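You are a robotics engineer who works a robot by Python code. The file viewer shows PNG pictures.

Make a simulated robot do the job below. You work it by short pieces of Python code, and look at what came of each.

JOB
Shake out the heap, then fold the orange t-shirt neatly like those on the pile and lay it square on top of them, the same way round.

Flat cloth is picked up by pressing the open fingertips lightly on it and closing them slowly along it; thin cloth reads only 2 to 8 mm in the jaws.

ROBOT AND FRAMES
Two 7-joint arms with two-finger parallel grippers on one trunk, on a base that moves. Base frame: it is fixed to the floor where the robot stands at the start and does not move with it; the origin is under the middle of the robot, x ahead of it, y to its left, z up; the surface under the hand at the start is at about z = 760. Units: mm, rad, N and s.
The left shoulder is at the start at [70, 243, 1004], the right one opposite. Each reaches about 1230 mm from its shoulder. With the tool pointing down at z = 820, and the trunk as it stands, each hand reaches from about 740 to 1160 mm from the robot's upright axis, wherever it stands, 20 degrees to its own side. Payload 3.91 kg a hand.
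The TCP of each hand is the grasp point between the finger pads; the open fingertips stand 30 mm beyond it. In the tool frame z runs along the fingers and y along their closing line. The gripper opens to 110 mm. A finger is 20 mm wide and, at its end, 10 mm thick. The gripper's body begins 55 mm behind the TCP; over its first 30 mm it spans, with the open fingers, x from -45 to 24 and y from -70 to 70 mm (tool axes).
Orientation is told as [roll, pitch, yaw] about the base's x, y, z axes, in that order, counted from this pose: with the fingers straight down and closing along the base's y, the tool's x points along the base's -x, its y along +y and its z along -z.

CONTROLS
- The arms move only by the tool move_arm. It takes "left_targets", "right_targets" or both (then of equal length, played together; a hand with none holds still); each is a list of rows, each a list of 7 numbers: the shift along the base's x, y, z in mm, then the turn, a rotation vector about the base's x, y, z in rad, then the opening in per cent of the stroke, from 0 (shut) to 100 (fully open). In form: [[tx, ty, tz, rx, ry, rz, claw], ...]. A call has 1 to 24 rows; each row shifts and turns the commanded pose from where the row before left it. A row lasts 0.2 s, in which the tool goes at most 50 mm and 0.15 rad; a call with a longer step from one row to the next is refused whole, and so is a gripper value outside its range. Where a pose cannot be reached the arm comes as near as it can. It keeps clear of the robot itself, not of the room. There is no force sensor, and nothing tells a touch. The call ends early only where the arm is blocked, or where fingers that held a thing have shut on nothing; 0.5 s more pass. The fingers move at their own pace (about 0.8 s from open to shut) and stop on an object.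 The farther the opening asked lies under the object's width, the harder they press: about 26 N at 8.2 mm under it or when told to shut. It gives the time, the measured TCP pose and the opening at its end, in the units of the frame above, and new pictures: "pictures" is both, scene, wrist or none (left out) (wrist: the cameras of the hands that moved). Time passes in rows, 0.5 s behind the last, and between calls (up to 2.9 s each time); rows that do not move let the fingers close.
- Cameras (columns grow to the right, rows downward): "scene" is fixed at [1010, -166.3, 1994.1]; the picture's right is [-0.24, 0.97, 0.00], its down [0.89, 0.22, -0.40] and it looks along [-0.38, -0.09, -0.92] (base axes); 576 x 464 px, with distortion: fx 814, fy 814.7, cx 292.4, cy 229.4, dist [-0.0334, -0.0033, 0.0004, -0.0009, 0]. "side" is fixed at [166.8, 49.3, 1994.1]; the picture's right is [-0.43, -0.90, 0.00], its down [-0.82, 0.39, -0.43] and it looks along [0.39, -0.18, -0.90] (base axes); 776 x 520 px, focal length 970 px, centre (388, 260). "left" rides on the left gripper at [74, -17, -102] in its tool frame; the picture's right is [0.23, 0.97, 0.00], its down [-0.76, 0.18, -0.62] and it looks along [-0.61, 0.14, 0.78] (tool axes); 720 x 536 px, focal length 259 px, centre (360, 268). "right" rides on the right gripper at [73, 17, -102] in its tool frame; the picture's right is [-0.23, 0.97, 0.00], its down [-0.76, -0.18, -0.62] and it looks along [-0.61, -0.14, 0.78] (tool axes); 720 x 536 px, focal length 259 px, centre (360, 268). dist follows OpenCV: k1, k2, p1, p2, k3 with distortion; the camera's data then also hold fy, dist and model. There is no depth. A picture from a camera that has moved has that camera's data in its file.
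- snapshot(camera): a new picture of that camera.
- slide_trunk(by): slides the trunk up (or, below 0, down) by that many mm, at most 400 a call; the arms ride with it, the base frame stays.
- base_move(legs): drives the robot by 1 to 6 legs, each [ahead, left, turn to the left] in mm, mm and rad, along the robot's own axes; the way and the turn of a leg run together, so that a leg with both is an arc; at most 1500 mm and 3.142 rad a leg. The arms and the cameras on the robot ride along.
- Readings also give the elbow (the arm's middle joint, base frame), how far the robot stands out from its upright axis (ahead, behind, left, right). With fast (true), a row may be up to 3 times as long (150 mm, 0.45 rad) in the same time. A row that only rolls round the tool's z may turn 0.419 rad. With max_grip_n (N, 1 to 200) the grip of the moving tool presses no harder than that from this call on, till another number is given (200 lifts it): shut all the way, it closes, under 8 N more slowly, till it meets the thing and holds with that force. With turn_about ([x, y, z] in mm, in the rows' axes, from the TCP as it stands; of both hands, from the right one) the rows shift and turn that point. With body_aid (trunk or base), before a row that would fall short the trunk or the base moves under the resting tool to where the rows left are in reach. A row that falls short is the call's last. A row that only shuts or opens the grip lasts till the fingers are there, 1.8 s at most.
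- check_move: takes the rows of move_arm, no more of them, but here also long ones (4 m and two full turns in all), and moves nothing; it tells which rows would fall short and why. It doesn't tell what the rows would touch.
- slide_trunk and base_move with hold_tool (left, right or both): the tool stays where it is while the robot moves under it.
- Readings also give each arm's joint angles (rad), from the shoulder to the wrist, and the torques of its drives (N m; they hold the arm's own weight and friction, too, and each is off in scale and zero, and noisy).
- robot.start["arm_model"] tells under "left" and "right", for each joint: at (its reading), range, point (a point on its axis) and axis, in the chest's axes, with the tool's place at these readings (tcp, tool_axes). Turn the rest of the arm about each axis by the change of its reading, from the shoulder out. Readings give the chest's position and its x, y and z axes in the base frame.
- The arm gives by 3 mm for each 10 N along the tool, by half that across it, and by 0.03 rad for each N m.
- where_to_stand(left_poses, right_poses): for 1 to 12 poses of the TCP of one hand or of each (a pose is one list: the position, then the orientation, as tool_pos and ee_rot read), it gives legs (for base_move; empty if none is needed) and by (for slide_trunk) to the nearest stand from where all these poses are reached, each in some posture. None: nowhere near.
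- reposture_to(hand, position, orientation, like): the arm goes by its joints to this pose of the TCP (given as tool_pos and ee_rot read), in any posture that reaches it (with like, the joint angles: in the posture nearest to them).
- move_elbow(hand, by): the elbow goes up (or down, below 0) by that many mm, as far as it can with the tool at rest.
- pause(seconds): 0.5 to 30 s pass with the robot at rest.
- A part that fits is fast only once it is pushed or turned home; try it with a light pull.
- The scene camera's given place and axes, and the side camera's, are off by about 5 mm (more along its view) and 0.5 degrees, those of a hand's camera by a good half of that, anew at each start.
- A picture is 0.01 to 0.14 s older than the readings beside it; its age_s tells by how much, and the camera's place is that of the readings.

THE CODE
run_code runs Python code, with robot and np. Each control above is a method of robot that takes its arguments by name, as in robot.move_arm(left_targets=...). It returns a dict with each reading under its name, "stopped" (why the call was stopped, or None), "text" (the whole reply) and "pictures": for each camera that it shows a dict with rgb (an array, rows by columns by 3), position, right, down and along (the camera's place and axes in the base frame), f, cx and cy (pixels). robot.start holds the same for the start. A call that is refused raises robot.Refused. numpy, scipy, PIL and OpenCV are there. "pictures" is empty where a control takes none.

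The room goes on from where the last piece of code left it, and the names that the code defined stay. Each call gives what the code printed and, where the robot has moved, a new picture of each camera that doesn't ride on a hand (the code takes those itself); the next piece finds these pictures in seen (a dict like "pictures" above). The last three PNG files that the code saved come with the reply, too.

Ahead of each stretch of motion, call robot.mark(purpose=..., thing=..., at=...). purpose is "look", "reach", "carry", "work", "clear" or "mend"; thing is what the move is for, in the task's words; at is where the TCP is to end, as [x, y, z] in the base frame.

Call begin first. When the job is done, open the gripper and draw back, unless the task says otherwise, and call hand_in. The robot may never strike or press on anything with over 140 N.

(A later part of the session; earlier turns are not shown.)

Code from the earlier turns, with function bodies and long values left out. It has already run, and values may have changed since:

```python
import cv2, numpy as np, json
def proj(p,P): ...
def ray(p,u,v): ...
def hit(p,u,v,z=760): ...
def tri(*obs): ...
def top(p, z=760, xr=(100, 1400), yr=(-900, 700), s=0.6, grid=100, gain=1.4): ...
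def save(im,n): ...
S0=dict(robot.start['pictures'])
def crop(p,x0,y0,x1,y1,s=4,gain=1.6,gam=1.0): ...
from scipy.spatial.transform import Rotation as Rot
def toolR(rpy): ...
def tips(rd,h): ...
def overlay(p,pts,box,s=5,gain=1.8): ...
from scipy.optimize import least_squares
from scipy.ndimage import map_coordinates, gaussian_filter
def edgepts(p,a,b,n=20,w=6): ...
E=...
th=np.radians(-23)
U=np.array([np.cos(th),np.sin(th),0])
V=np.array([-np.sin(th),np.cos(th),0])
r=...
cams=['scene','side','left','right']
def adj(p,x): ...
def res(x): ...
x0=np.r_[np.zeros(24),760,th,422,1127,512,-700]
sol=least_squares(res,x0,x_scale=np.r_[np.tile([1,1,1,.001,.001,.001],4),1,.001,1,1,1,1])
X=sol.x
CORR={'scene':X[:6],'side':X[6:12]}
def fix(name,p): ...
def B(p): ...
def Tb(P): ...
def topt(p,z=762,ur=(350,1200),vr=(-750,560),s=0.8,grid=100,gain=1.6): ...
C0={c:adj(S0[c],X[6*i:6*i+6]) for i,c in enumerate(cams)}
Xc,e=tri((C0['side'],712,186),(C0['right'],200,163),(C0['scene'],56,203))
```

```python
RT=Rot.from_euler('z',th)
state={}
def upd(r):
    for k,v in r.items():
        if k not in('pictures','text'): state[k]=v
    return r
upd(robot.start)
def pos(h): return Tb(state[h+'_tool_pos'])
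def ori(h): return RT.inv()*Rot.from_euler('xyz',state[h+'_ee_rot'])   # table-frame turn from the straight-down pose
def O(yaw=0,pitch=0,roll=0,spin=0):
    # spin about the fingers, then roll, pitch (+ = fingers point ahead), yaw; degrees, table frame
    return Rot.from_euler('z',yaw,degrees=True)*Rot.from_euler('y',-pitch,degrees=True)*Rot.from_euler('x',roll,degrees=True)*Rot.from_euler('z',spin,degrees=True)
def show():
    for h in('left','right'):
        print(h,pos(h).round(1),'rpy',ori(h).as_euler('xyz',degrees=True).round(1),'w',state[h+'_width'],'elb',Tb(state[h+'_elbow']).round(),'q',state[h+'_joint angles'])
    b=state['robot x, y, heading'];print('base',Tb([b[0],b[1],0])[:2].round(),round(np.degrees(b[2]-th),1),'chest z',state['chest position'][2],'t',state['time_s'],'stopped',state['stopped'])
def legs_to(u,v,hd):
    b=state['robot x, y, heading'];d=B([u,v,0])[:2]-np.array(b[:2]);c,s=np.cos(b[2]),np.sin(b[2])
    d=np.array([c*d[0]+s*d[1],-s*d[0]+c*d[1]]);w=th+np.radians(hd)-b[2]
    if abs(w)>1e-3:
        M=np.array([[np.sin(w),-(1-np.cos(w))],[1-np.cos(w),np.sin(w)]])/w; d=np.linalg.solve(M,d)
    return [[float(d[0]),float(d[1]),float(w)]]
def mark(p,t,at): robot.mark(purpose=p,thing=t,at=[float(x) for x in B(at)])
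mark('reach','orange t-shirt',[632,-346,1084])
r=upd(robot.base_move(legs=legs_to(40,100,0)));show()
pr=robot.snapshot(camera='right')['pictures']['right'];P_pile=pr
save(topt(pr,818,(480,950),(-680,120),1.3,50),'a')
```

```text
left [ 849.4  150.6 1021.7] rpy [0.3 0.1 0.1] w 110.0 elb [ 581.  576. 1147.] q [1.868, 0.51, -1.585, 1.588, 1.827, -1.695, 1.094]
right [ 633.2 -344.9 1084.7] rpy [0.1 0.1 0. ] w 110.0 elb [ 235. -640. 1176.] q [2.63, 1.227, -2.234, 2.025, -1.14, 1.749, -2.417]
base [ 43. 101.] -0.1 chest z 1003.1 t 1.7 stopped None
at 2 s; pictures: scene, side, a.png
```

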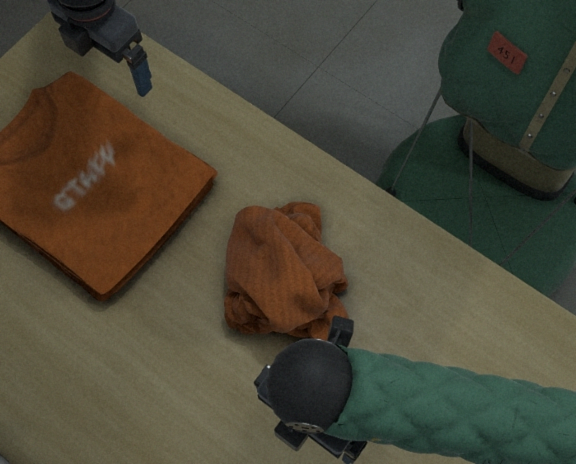

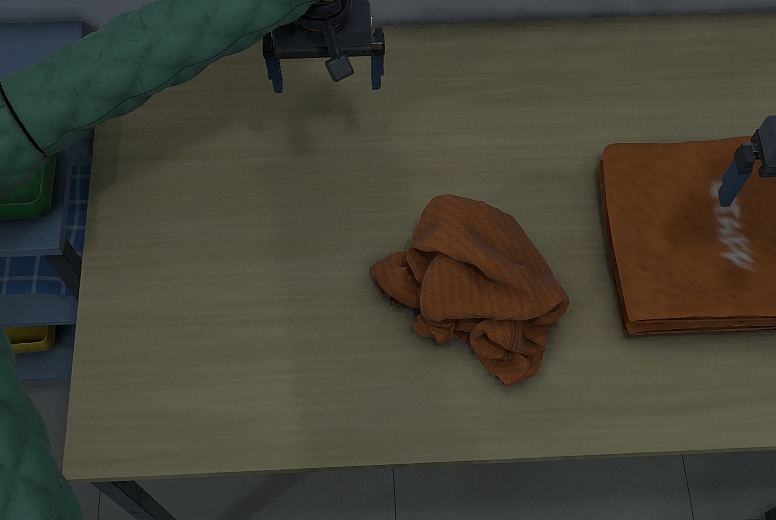

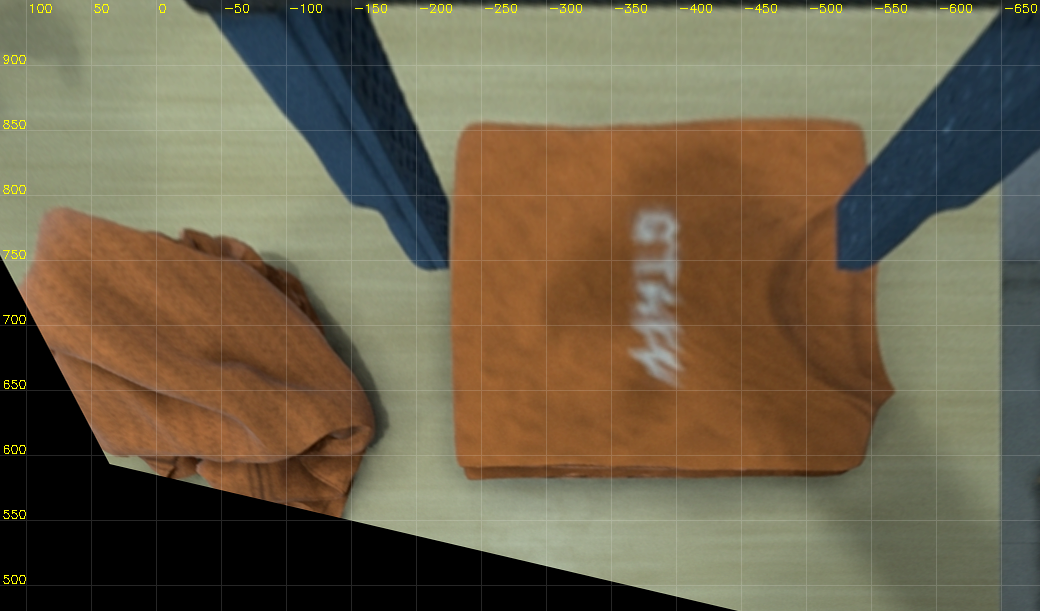

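```python
from scipy.interpolate import PchipInterpolator
from scipy.spatial.transform import Slerp
cmd={}
def sync(h=None):
    for k in ([h] if h else ['left','right']): cmd[k]=[pos(k).copy(),ori(k),cmd[k][2] if k in cmd else 100.]
sync()
def plan(L=None,R=None,n=None,v=42.,w=0.125,smooth=True):
    """waypoints (pos,rot or None,claw or None); both lists of equal length; n rows per leg (None = by speed)"""
    W={h:x for h,x in(('left',L),('right',R)) if x is not None};K={}
    for h,x in W.items():
        k=[list(cmd[h])]
        for p,o,c in x: k.append([k[-1][0] if p is None else np.array(p,float),k[-1][1] if o is None else o,k[-1][2] if c is None else c])
        K[h]=k
    m=len(next(iter(K.values())))-1
    ns=[]
    for i in range(m):
        a=max(max(np.linalg.norm(k[i+1][0]-k[i][0])/v,(k[i+1][1]*k[i][1].inv()).magnitude()/w) for k in K.values())
        ns.append(n[i] if n is not None and n[i] else max(1,int(np.ceil(a))))
    return K,ns
def rows_of(K,ns,smooth=True):
    t=np.r_[0,np.cumsum(ns)];ts=np.arange(t[-1]+1);out={};path={}
    for h,k in K.items():
        P=np.array([a[0] for a in k])
        Pi=np.stack([np.interp(ts,t,P[:,j]) for j in range(3)],1)
        if smooth and len(k)>2:
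            Q=Pi.copy();Q[1:-1]=(Pi[:-2]+2*Pi[1:-1]+Pi[2:])/4;Pi=Q
        Ri=Slerp(t,Rot.concatenate([a[1] for a in k]))(ts)
        ci=np.interp(ts,t,[a[2] for a in k])
        out[h]=[[*map(float,B(Pi[i+1]-Pi[i])),*map(float,RT.apply((Ri[i+1]*Ri[i].inv()).as_rotvec())),float(np.clip(ci[i+1],0,100))] for i in range(len(ts)-1)]
        path[h]=(Pi,Ri,ci)
    return out,path
def chk(L=None,R=None,**kw):
    K,ns=plan(L,R,**kw);rows,_=rows_of(K,ns);N=sum(ns)
    if N>24:
        ns=[max(1,int(x*24/N)) for x in ns];rows,_=rows_of(K,ns)
    r=robot.check_move(**{h+'_targets':x for h,x in rows.items()});print('check',N,ns,r['text']);return r
def go(L=None,R=None,n=None,v=42.,w=0.125,smooth=True,quiet=False,**kw):
    K,ns=plan(L,R,n,v,w);rows,path=rows_of(K,ns,smooth);N=sum(ns)
    parts=int(np.ceil(N/24));cut=np.linspace(0,N,parts+1).astype(int)
    for a,b in zip(cut[:-1],cut[1:]):
        r=upd(robot.move_arm(**{h+'_targets':x[a:b] for h,x in rows.items()},**kw))
        for h in rows: cmd[h]=[path[h][0][b].copy(),path[h][1][int(b)],float(path[h][2][b])]
        extra=[k for k in r if 'short' in k]
        if r['stopped'] or extra:
            print('!!',r['text']);sync();break
    if not quiet: show()
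    return r
def snap(c): return fix(c,robot.snapshot(camera=c)['pictures'][c])
def upright(p,gain=1.5,s=1.5): return cv2.resize(np.clip(p['rgb'][::-1,::-1]*gain,0,255).astype(np.uint8),None,fx=s,fy=s,interpolation=cv2.INTER_CUBIC)
mark('reach','orange t-shirt',[575,-75,920])
r=go(R=[([590,-200,1020],None,None),([570,-75,925],O(0,0),70)])
p1=snap('right');save(crop(p1,100,0,620,330,2,1.6),'a')
```

```text
left [ 850.1  151.6 1021. ] rpy [0.2 0.1 0.1] w 110.0 elb [ 582.  575. 1147.] q [1.868, 0.508, -1.585, 1.588, 1.827, -1.696, 1.096]
right [570.2 -72.6 926.2] rpy [ 0.1  0.  -0.1] w 77.0 elb [ 399. -527. 1253.] q [2.34, 0.852, -2.145, 2.356, -1.197, 1.274, -1.834]
base [ 43. 101.] -0.1 chest z 1003.1 t 4.4 stopped None
at 4 s; pictures: scene, side, a.png
```

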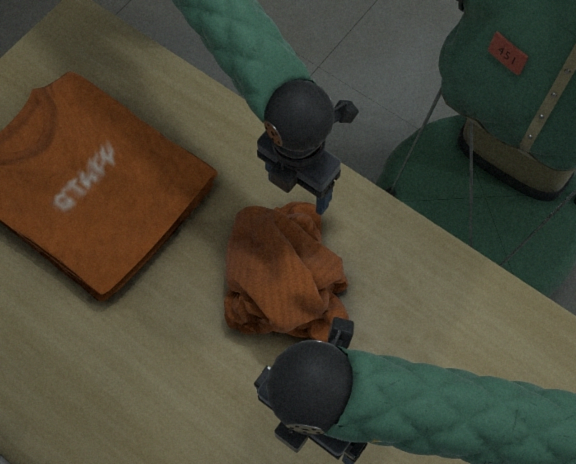

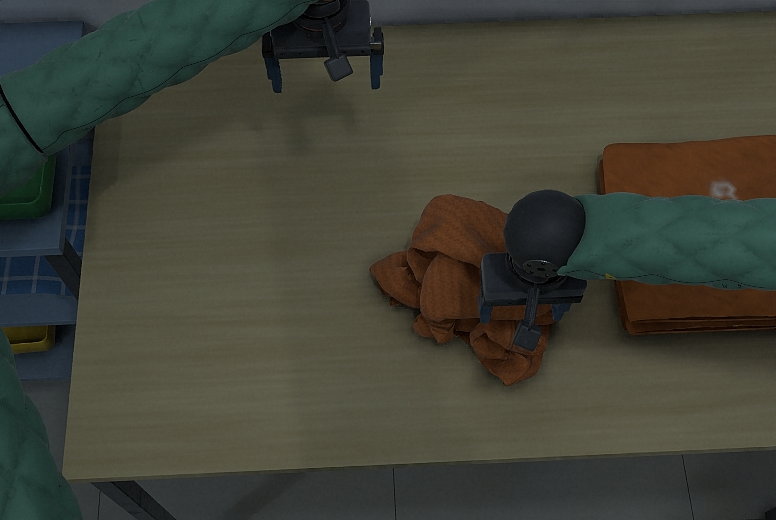

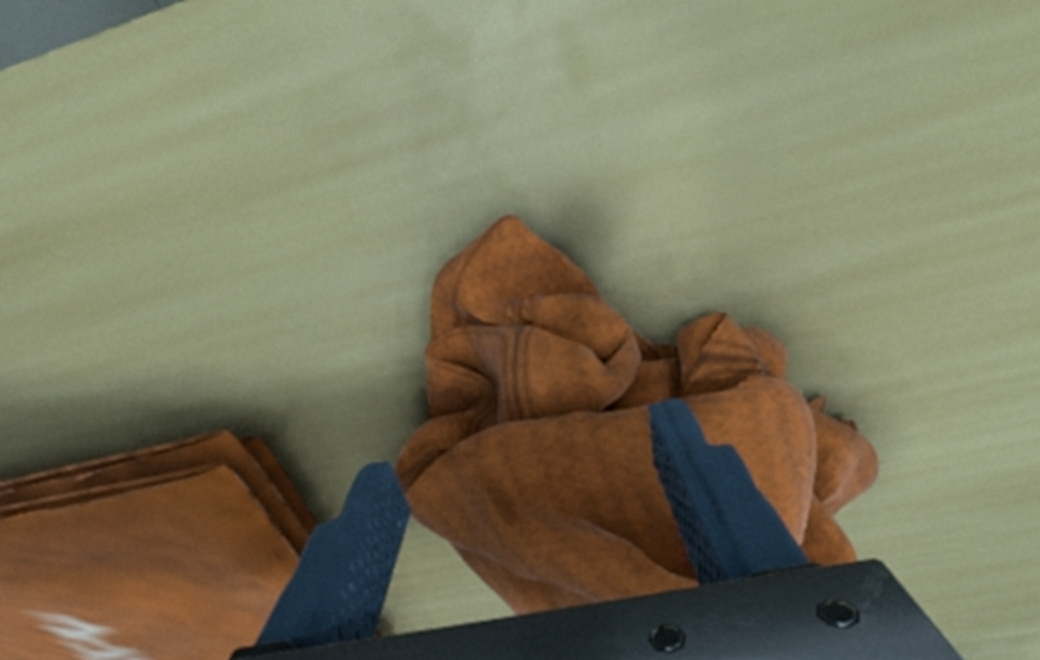

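```python
save(crop(p1,290,95,550,260,5,2.0),'a')
save(crop(S0['side'],400,290,570,395,8,2.6),'b')
save(crop(S0['scene'],215,270,360,360,8,2.6),'c')
```

```text
at 4 s; pictures: a.png, b.png, c.png
```

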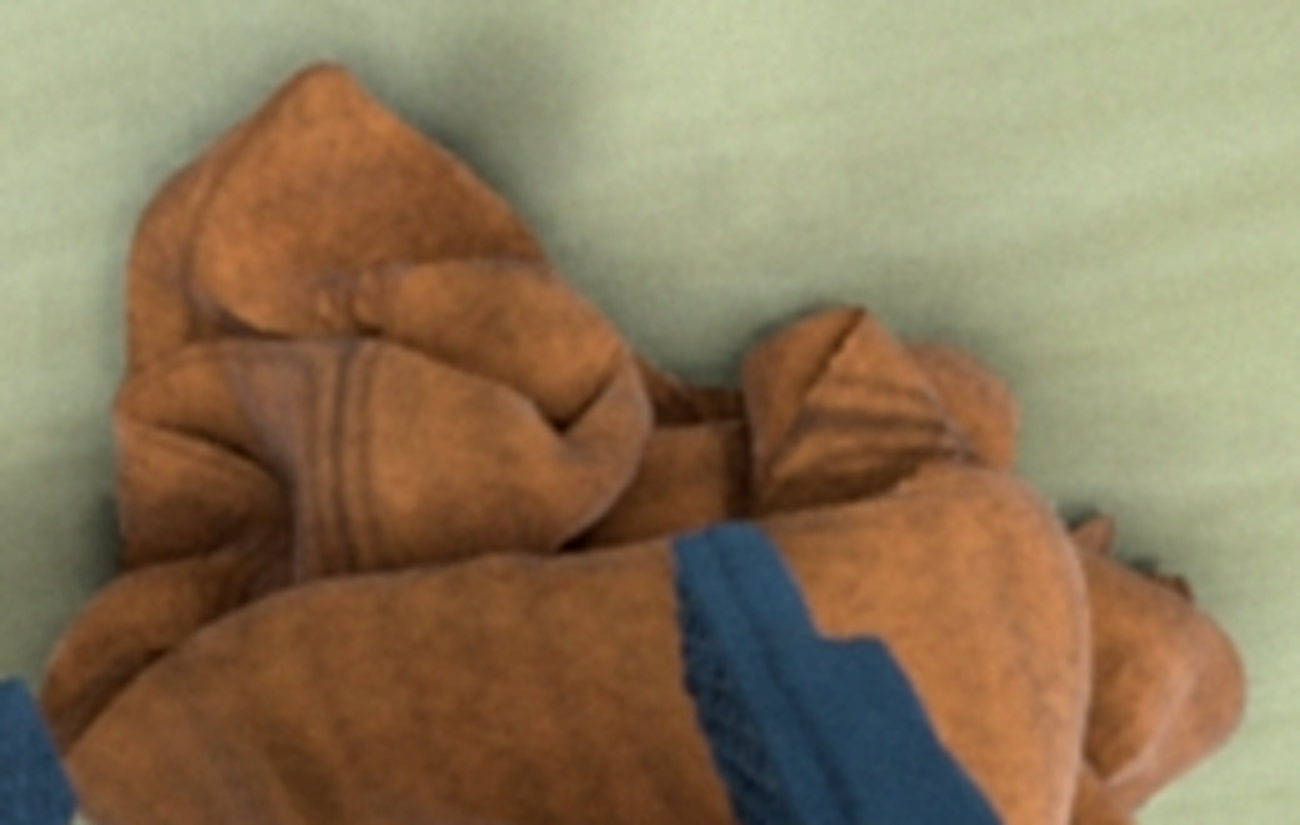

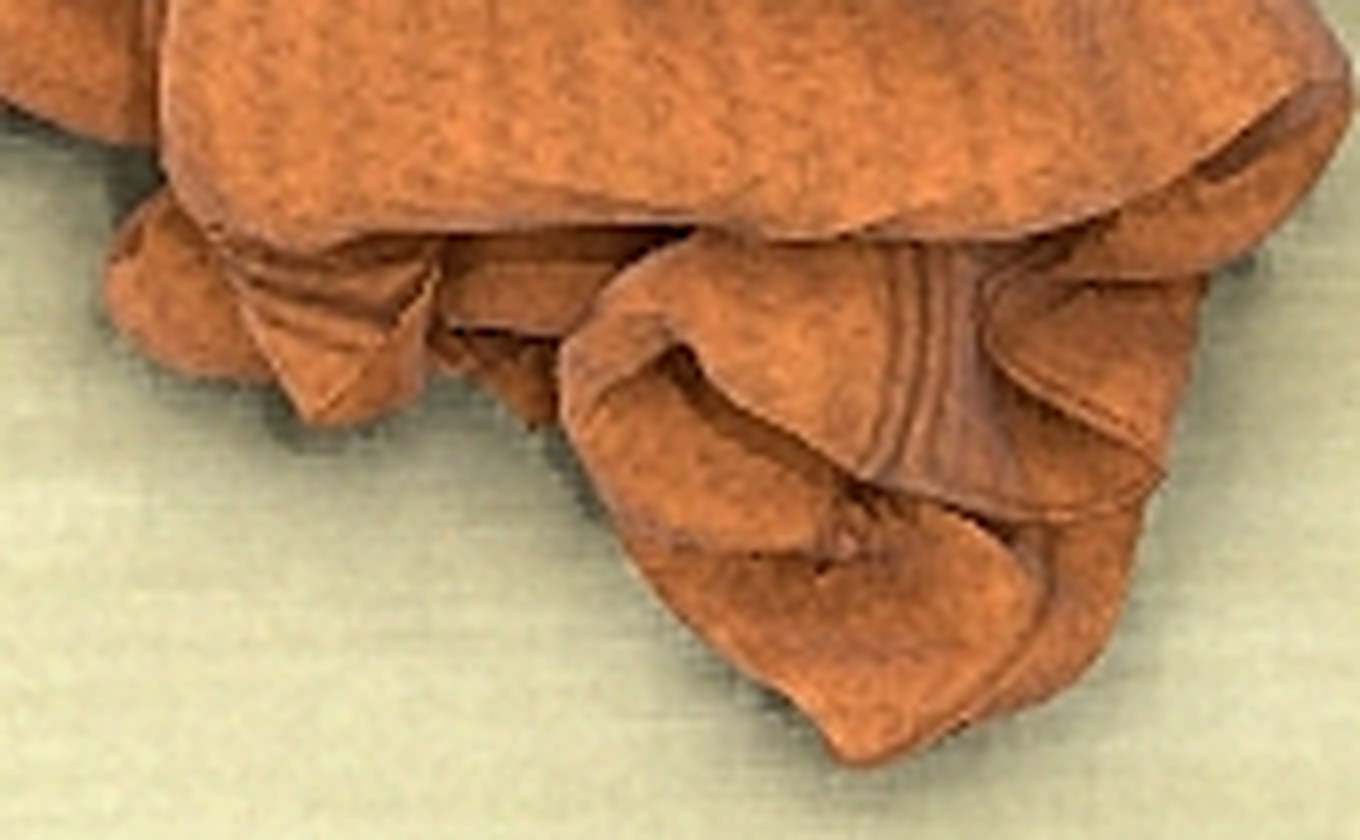

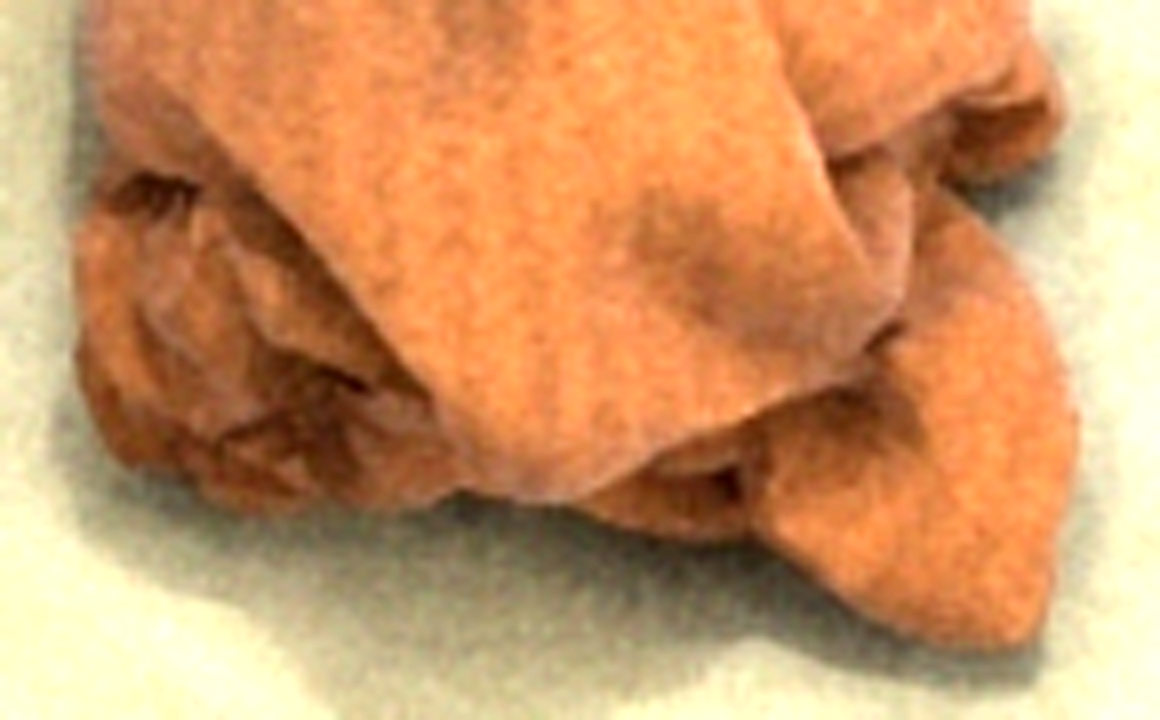

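```python
sd=C0['side']
for a,b in [((359.5,163),(511,349.5)),((313,176),(545,348.5)),((355,107),(507,385.5)),((461.5,156),(438.5,342.5)),((360,209),(514.5,320)),((403,180),(484.5,333))]:
    Xc,e=tri((p1,*a),(sd,*b));print(Tb(Xc).round(),np.round(e,1))
```

```text
[556. -70. 814.] [1.6 1.6]
[ 584. -131.  730.] [0.5 0.5]
[525. -67. 761.] [1.7 1.7]
[581.  19. 784.] [0.7 0.7]
[587. -76. 835.] [0.4 0.4]
[576. -38. 824.] [0. 0.]
at 4 s; pictures: none, as the robot has not moved
```

```python
mark('reach','orange t-shirt',[563,-80,812])
r=go(R=[([563,-80,860],None,52),([563,-80,812],None,52)],n=[2,2],quiet=True)
r=go(R=[(None,None,0)],n=[1])
p2=snap('right');save(crop(p2,100,0,620,330,2,1.6),'a')
chk(L=[([760,380,1080],O(-20,10),None),([620,520,1150],O(-70,50),None)],R=[([620,-20,1030],O(0,15),0),([740,60,1330],O(10,55),0)])
```

```text
left [ 850.   151.2 1021.1] rpy [0.2 0.1 0.1] w 110.0 elb [ 582.  575. 1148.] q [1.868, 0.508, -1.585, 1.59, 1.826, -1.695, 1.096]
right [563.1 -78.  813.5] rpy [ 0.1  0.1 -0.1] w 4.3 elb [ 441. -531. 1188.] q [2.136, 0.86, -2.19, 2.403, -1.454, 1.196, -1.73]
base [ 43. 101.] -0.1 chest z 1003.9 t 7.7 stopped None
check 16 [7, 9] every row is in reach
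at 8 s; pictures: scene, side, a.png
```

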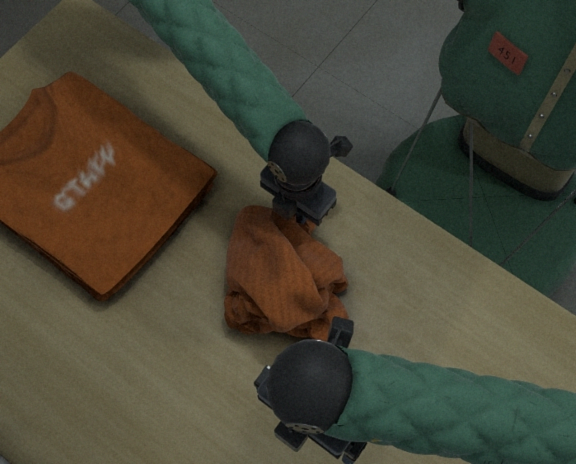

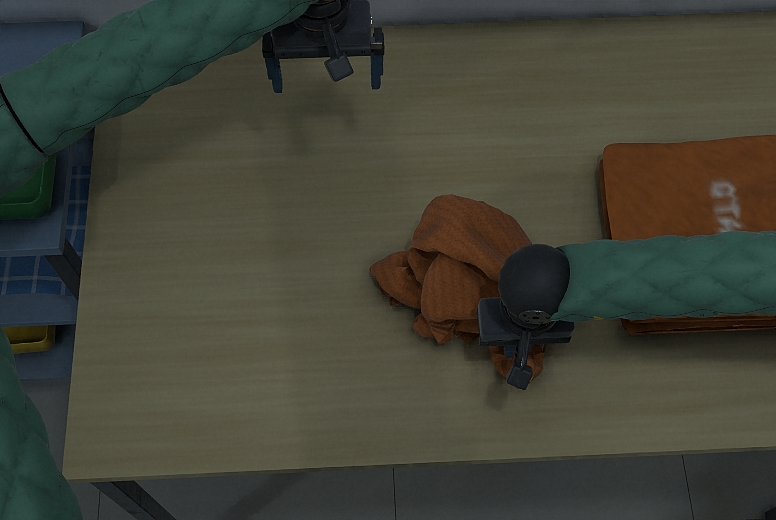

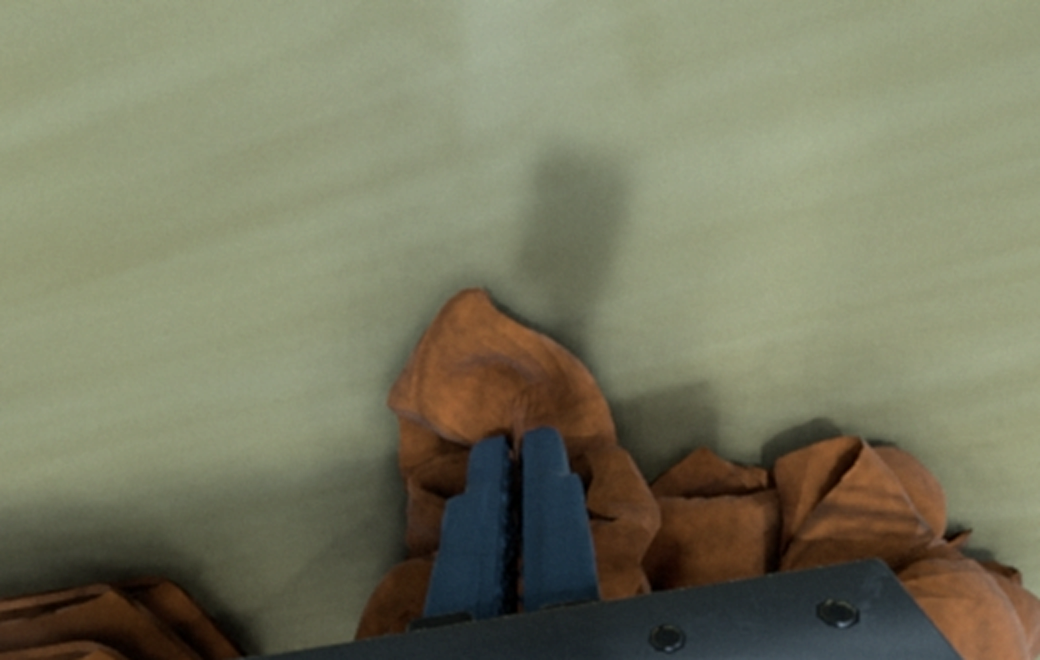

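```python
mark('work','orange t-shirt',[760,80,1580])
r=go(L=[([760,350,1040],O(-20,15),None),([640,480,1050],O(-65,55),None)],R=[([620,-10,1030],O(0,15),0),([760,80,1330],O(10,55),0)])
if not r['stopped']:
    r=upd(robot.slide_trunk(by=250));sync();show()
pl=snap('left');pr=snap('right');save(upright(pl),'a');save(upright(pr),'b')
```

```text
left [ 641.2  481.5 1049.3] rpy [  0.  -55.  -64.8] w 110.0 elb [ 167.  884. 1019.] q [1.689, 1.532, -1.346, 2.162, 2.227, -0.995, -0.552]
right [ 760.9   83.2 1330.9] rpy [  0.3 -54.8   9.4] w 4.2 elb [ 396. -401. 1386.] q [2.524, 0.567, -1.84, 1.854, -1.611, 1.178, -1.95]
base [ 43. 101.] -0.1 chest z 1002.9 t 11.3 stopped None
left [ 641.4  483.1 1298.3] rpy [ -0.1 -55.1 -64.7] w 110.0 elb [ 165.  884. 1268.] q [1.707, 1.536, -1.363, 2.166, 2.231, -0.993, -0.553]
right [ 761.7   84.2 1579.9] rpy [ -0.2 -55.1  10.1] w 4.2 elb [ 394. -402. 1635.] q [2.525, 0.569, -1.843, 1.859, -1.616, 1.171, -1.951]
base [ 43. 101.] -0.1 chest z 1252.5 t 15.0 stopped None
at 15 s; pictures: scene, side, a.png, b.png
```

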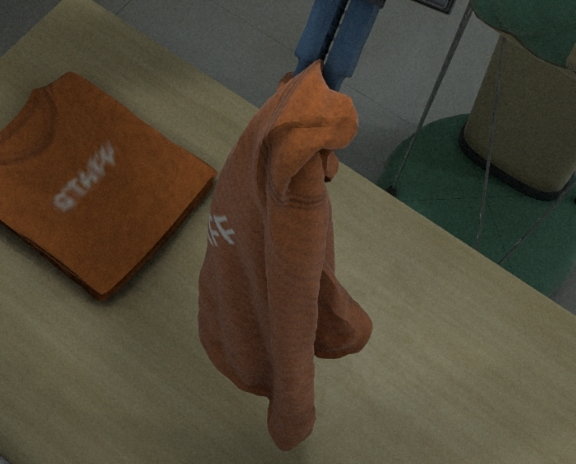

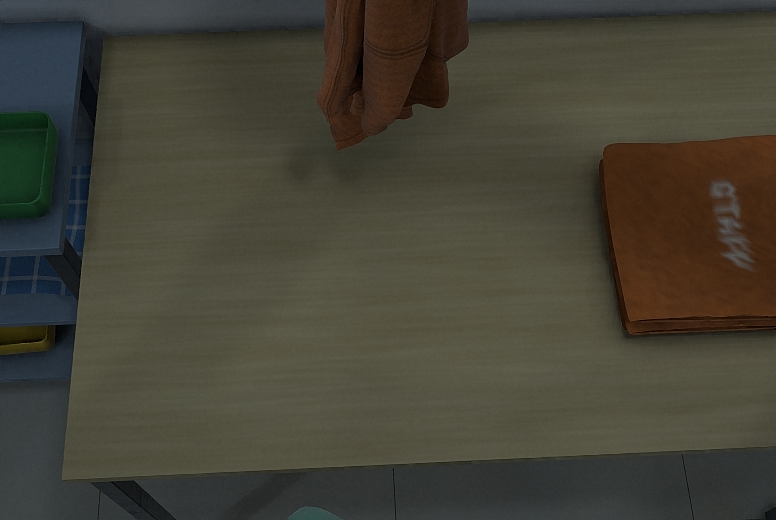

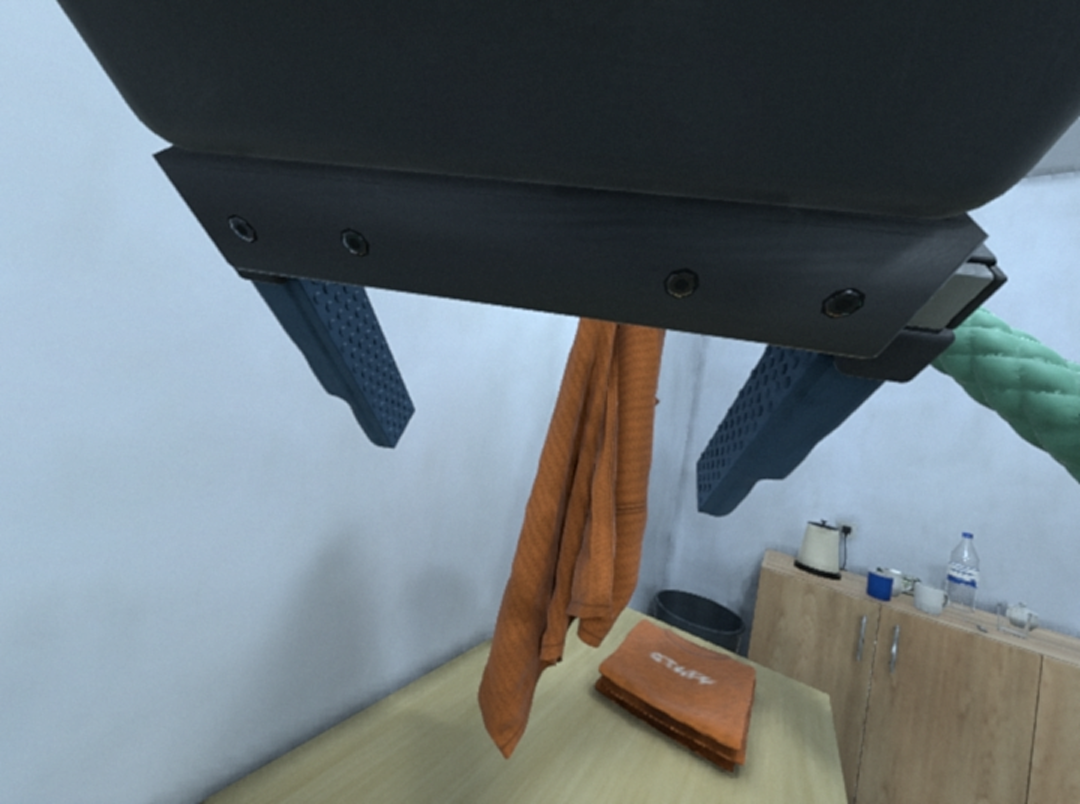

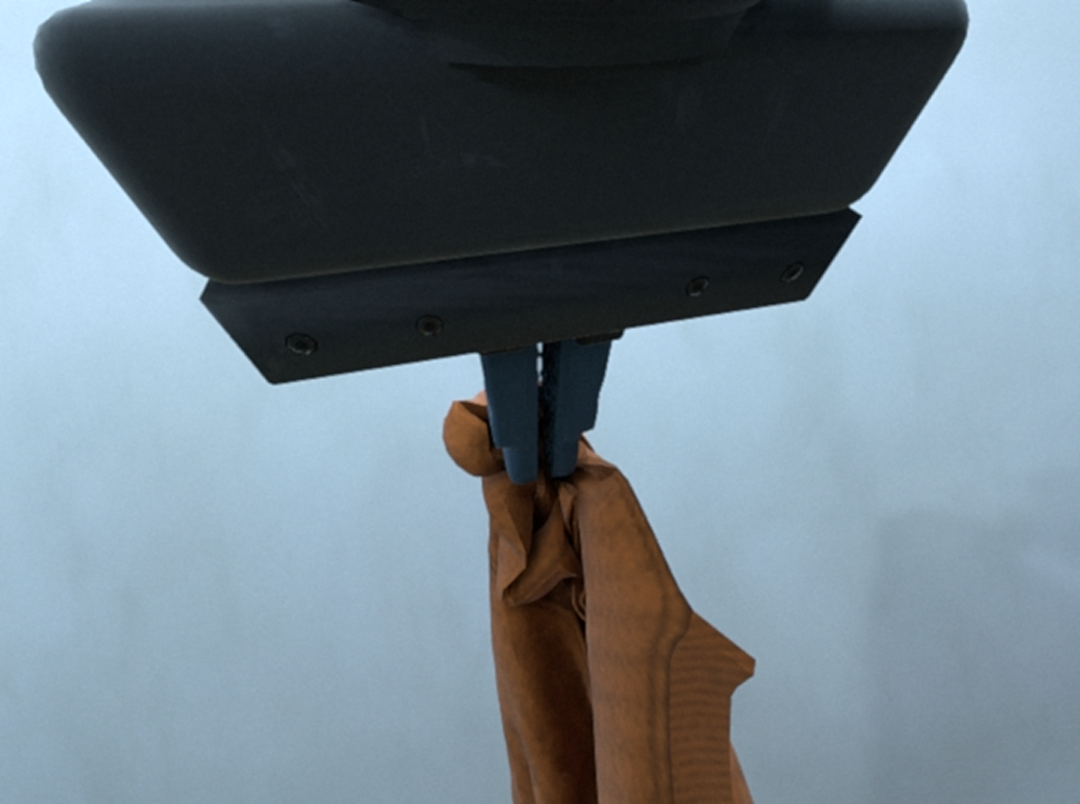

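```python
H1={'left':pl,'right':pr,'side':fix('side',seen['side']),'scene':fix('scene',seen['scene'])}
save(crop(H1['scene'],180,40,400,464,2.6,2.2),'a')
save(crop(H1['side'],290,0,500,170,6,3.0),'b')
save(crop(H1['left'],250,10,430,340,4,1.8)[::-1,::-1].copy(),'c')
```

```text
at 15 s; pictures: a.png, b.png, c.png
```

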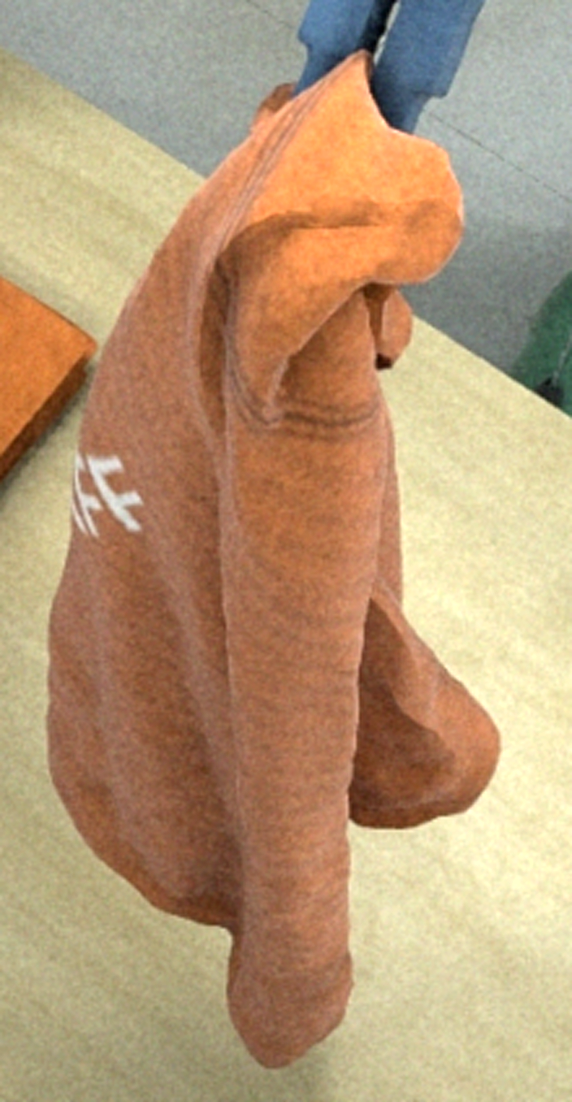

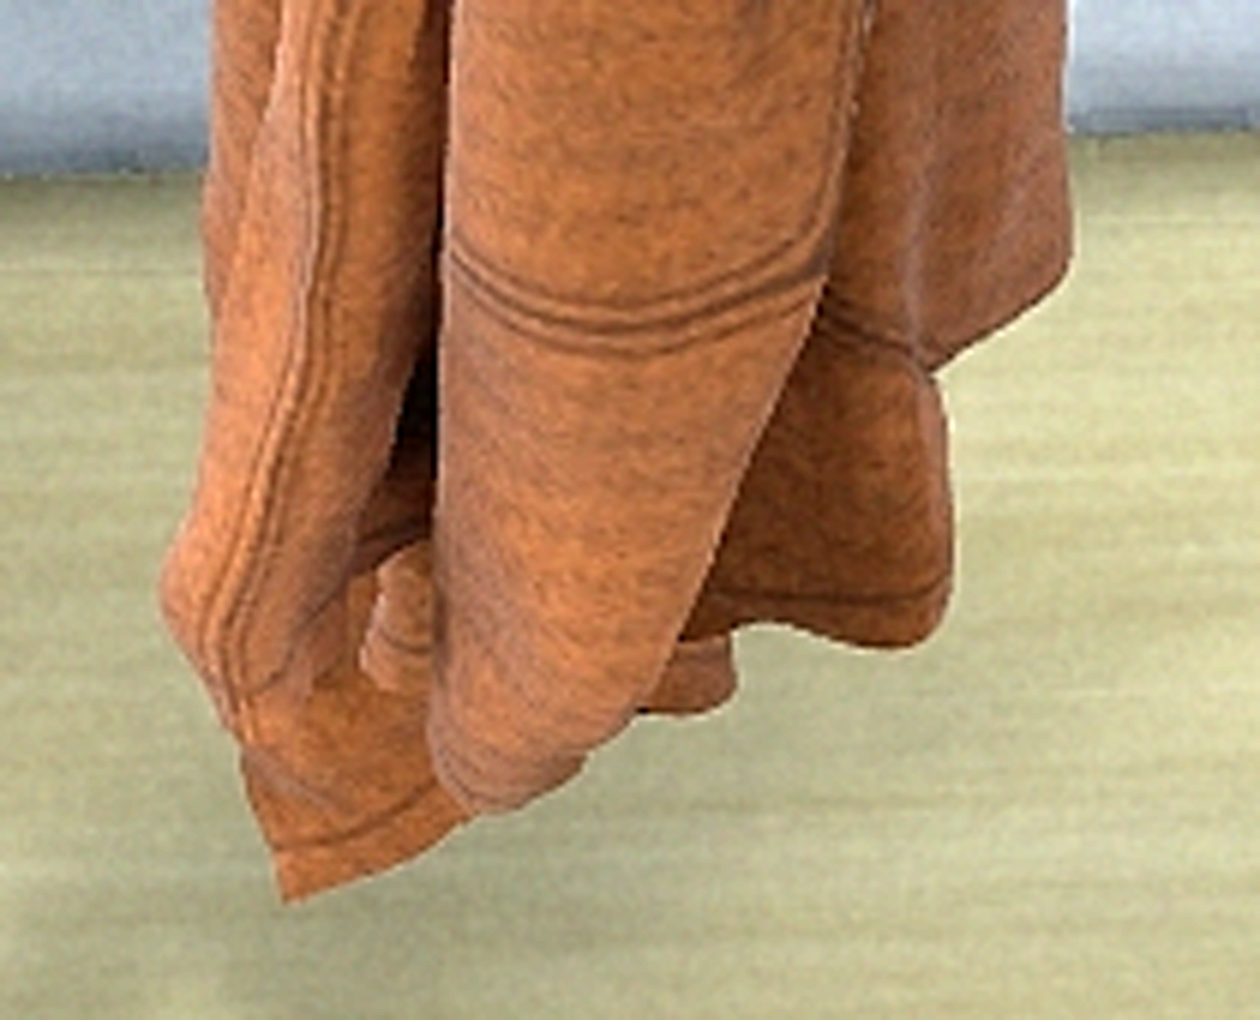

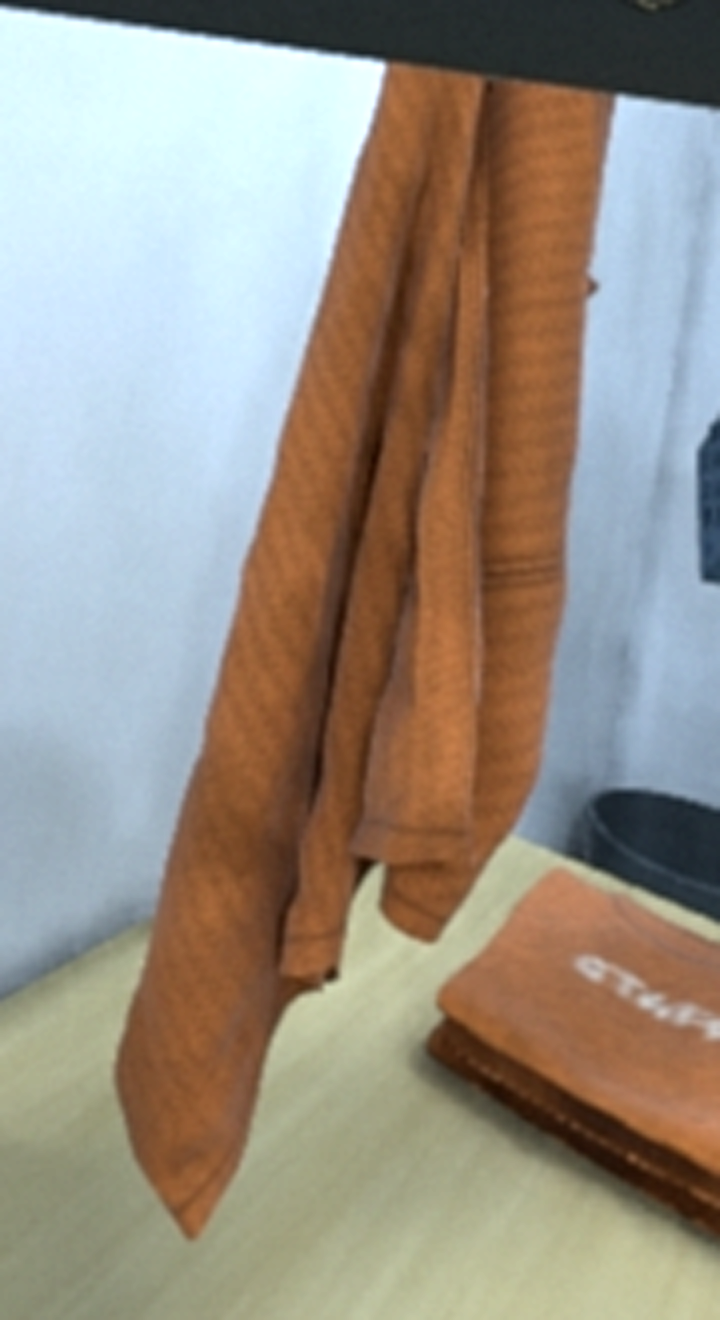

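```python
def LP(x,y): return (H1['left'],430-x/4-.5,340-y/4-.5)
def SP(x,y): return (H1['side'],290+x/6-.5,y/6-.5)
for n,o in {'armhole':(LP(487,573),SP(455,262)),'armhole2':(LP(562,573),SP(620,325)),'hemtip':(LP(195,1240),SP(288,903)),'hem2':(LP(472,860),SP(238,735)),'cuff':(LP(430,940),SP(490,812))}.items():
    Xc,e=tri(*o);print(n,Tb(Xc).round(),np.round(e,1))
for z in(1120,1150,1180,1200): print(z,[Tb(hit(*SP(*q),z)).round() for q in((455,262),(620,325),(825,262))])
# collar tip: right cam & left cam
Xc,e=tri((H1['right'],720-755/1.5,536-663/1.5),(H1['scene'],180+270/2.6,40+100/2.6));print(Tb(Xc).round(),e)
for x,y in((105,285),):pass
print('wall',[Tb(hit(H1['side'],u,v,0)).round() for u,v in((200,20),(600,5))])
```

```text
armhole [ 745.  101. 1206.] [1.2 1.2]
armhole2 [ 720.   75. 1214.] [4.9 4.9]
hemtip [817. 143. 880.] [6.6 6.6]
hem2 [ 718.  144. 1099.] [5.9 5.9]
cuff [ 744.   98. 1033.] [3.7 3.7]
1120 [array([ 813.,  101., 1120.]), array([ 798.,   71., 1120.]), array([ 810.,   32., 1120.])]
1150 [array([ 790.,  101., 1150.]), array([ 775.,   72., 1150.]), array([ 787.,   35., 1150.])]
1180 [array([ 767.,  101., 1180.]), array([ 752.,   74., 1180.]), array([ 764.,   38., 1180.])]
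1200 [array([ 751.,  102., 1200.]), array([ 737.,   74., 1200.]), array([ 748.,   39., 1200.])]
[ 739.   43. 1506.] [2.595816408074349, 2.5958164080745347]
wall [array([1778.,  512.,    0.]), array([1778., -522.,    0.])]
at 15 s; pictures: none, as the robot has not moved
```

```python
Lw=[([630,390,1270],O(-60,62),None),([610,290,1245],O(-55,68),70)]
Rw=[([735,78,1590],O(-55,0)*O(0,0),0),([710,70,1595],O(-135,0),0)]
Rw[0]=([735,78,1590],Slerp([0,1],Rot.concatenate([cmd['right'][1],O(-135,0)]))(0.5),0)
c=chk(L=Lw,R=Rw)
if 'every row' in c['text']:
    mark('reach','orange t-shirt',[610,290,1245])
    r=go(L=Lw,R=Rw)
    pl=snap('left');save(upright(pl),'a')
```

```text
check 22 [11, 11] every row is in reach
left [ 608.3  287.6 1246.8] rpy [ -0.4 -68.1 -54.6] w 77.0 elb [ 260.  865. 1265.] q [1.611, 1.361, -1.426, 2.499, 1.367, -0.518, 0.379]
right [ 707.    65.7 1597. ] rpy [-1.00e-01 -1.00e-01 -1.35e+02] w 4.0 elb [ 380. -315. 1691.] q [2.623, 0.389, -2.04, 1.48, -0.641, 1.71, 0.136]
base [ 43. 101.] -0.1 chest z 1253.0 t 22.1 stopped None
at 22 s; pictures: scene, side, a.png
```

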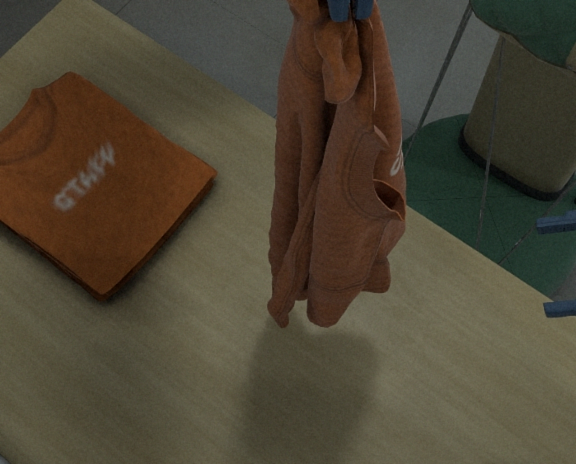

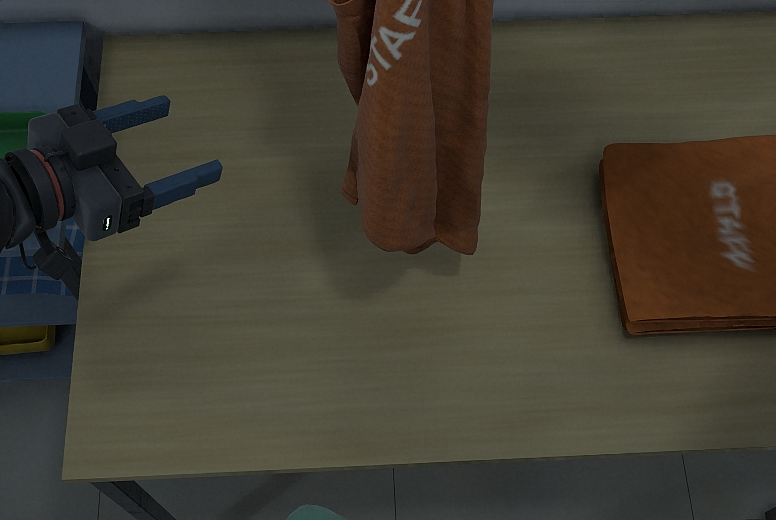

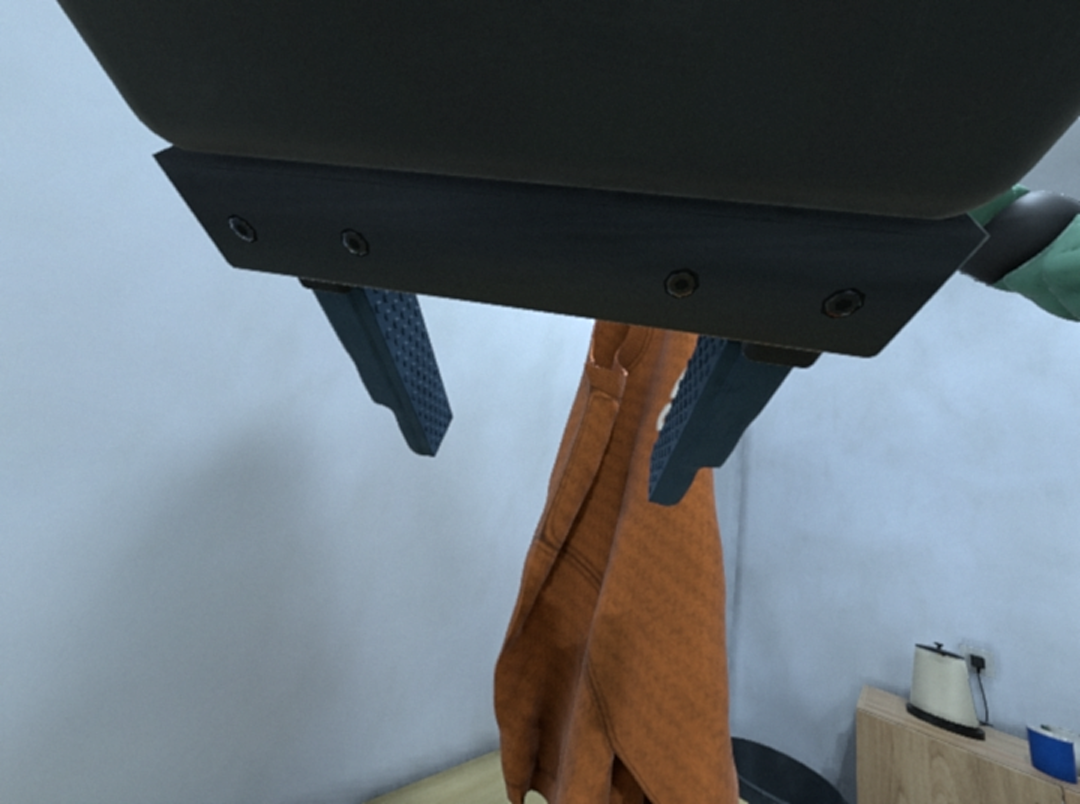

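```python
H2={c:snap(c) for c in('left','scene','side')}
print(np.abs(H2['left']['rgb'].astype(float)-pl['rgb']).mean())
save(crop(H2['left'],240,40,420,330,4,1.8)[::-1,::-1].copy(),'a')
save(crop(H2['scene'],255,0,425,340,3.5,2.4),'b')
```

```text
2.8436273493642896
at 24 s; pictures: a.png, b.png
```

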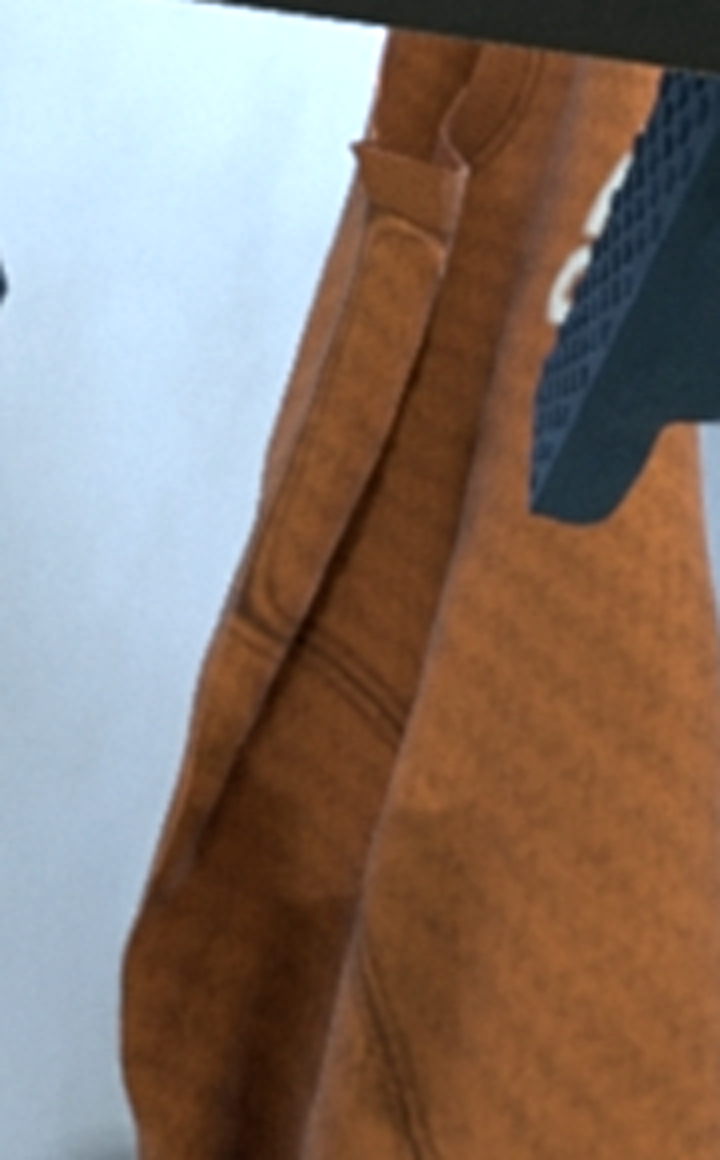

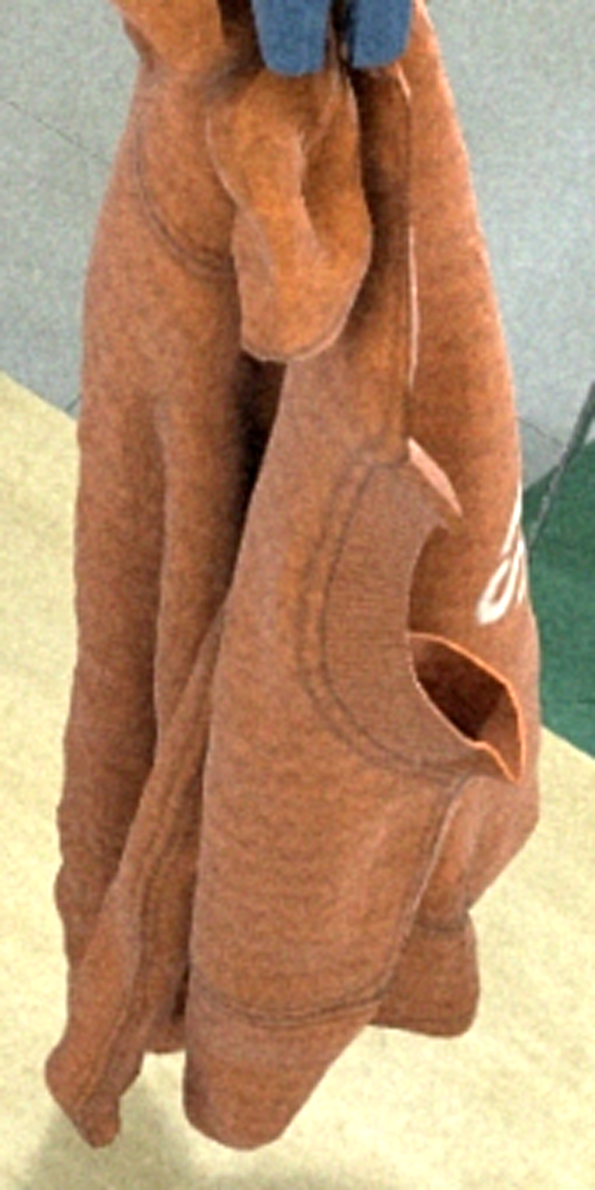

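```python
def LP(x,y): return (H2['left'],420-x/4-.5,330-y/4-.5)
def CP(x,y): return (H2['scene'],255+x/3.5-.5,y/3.5-.5)
for n,o in {'junction':(LP(238,612),CP(383,992)),'collar tip':(LP(352,146),CP(518,782)),'collar seam':(LP(372,212),CP(470,778)),'S':(LP(556,318),CP(485,618))}.items():
    Xc,e=tri(*o);print(n,Tb(Xc).round(),np.round(e,1))
for z in(1200,1210,1220): print([Tb(hit(*CP(*q),z)).round() for q in((190,985),(290,1020),(383,992))])
for q in((290,645),(400,735)):
    p,u,v=LP(*q);print([Tb(p['position']+ray(p,u,v)*t).round() for t in(290,310,330)])
```

```text
junction [ 725.  135. 1198.] [2.3 2.3]
collar tip [ 705.  150. 1336.] [1.8 1.8]
collar seam [ 704.  137. 1320.] [2.5 2.5]
S [ 652.  110. 1296.] [1.6 1.6]
[array([ 760.,   90., 1200.]), array([ 751.,  120., 1200.]), array([ 727.,  137., 1200.])]
[array([ 763.,   92., 1210.]), array([ 754.,  122., 1210.]), array([ 731.,  139., 1210.])]
[array([ 766.,   94., 1220.]), array([ 757.,  123., 1220.]), array([ 734.,  140., 1220.])]
[array([ 695.,  145., 1196.]), array([ 707.,  129., 1194.]), array([ 719.,  113., 1193.])]
[array([ 668.,  129., 1181.]), array([ 678.,  112., 1179.]), array([ 688.,   95., 1176.])]
at 24 s; pictures: none, as the robot has not moved
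```

```python
Lw=[([704,212,1240],O(-72,70),52),([723,138,1213],O(-75,70),50)]
c=chk(L=Lw)
if 'every row' in c['text']:
    mark('reach','orange t-shirt',[723,138,1213])
    r=go(L=Lw,n=[4,3])
    pl=snap('left');save(upright(pl),'a')
```

```text
check 5 [3, 2] every row is in reach
left [ 720.7  136.1 1215.6] rpy [ -0.2 -70.1 -75. ] w 53.8 elb [ 458.  761. 1249.] q [1.552, 0.946, -1.475, 2.166, 1.812, -0.429, -0.225]
right [ 707.1   65.4 1596.4] rpy [-1.00e-01 -1.00e-01 -1.35e+02] w 4.0 elb [ 379. -315. 1691.] q [2.628, 0.387, -2.04, 1.48, -0.639, 1.71, 0.136]
base [ 43. 101.] -0.1 chest z 1251.2 t 26.6 stopped None
at 27 s; pictures: scene, side, a.png
```

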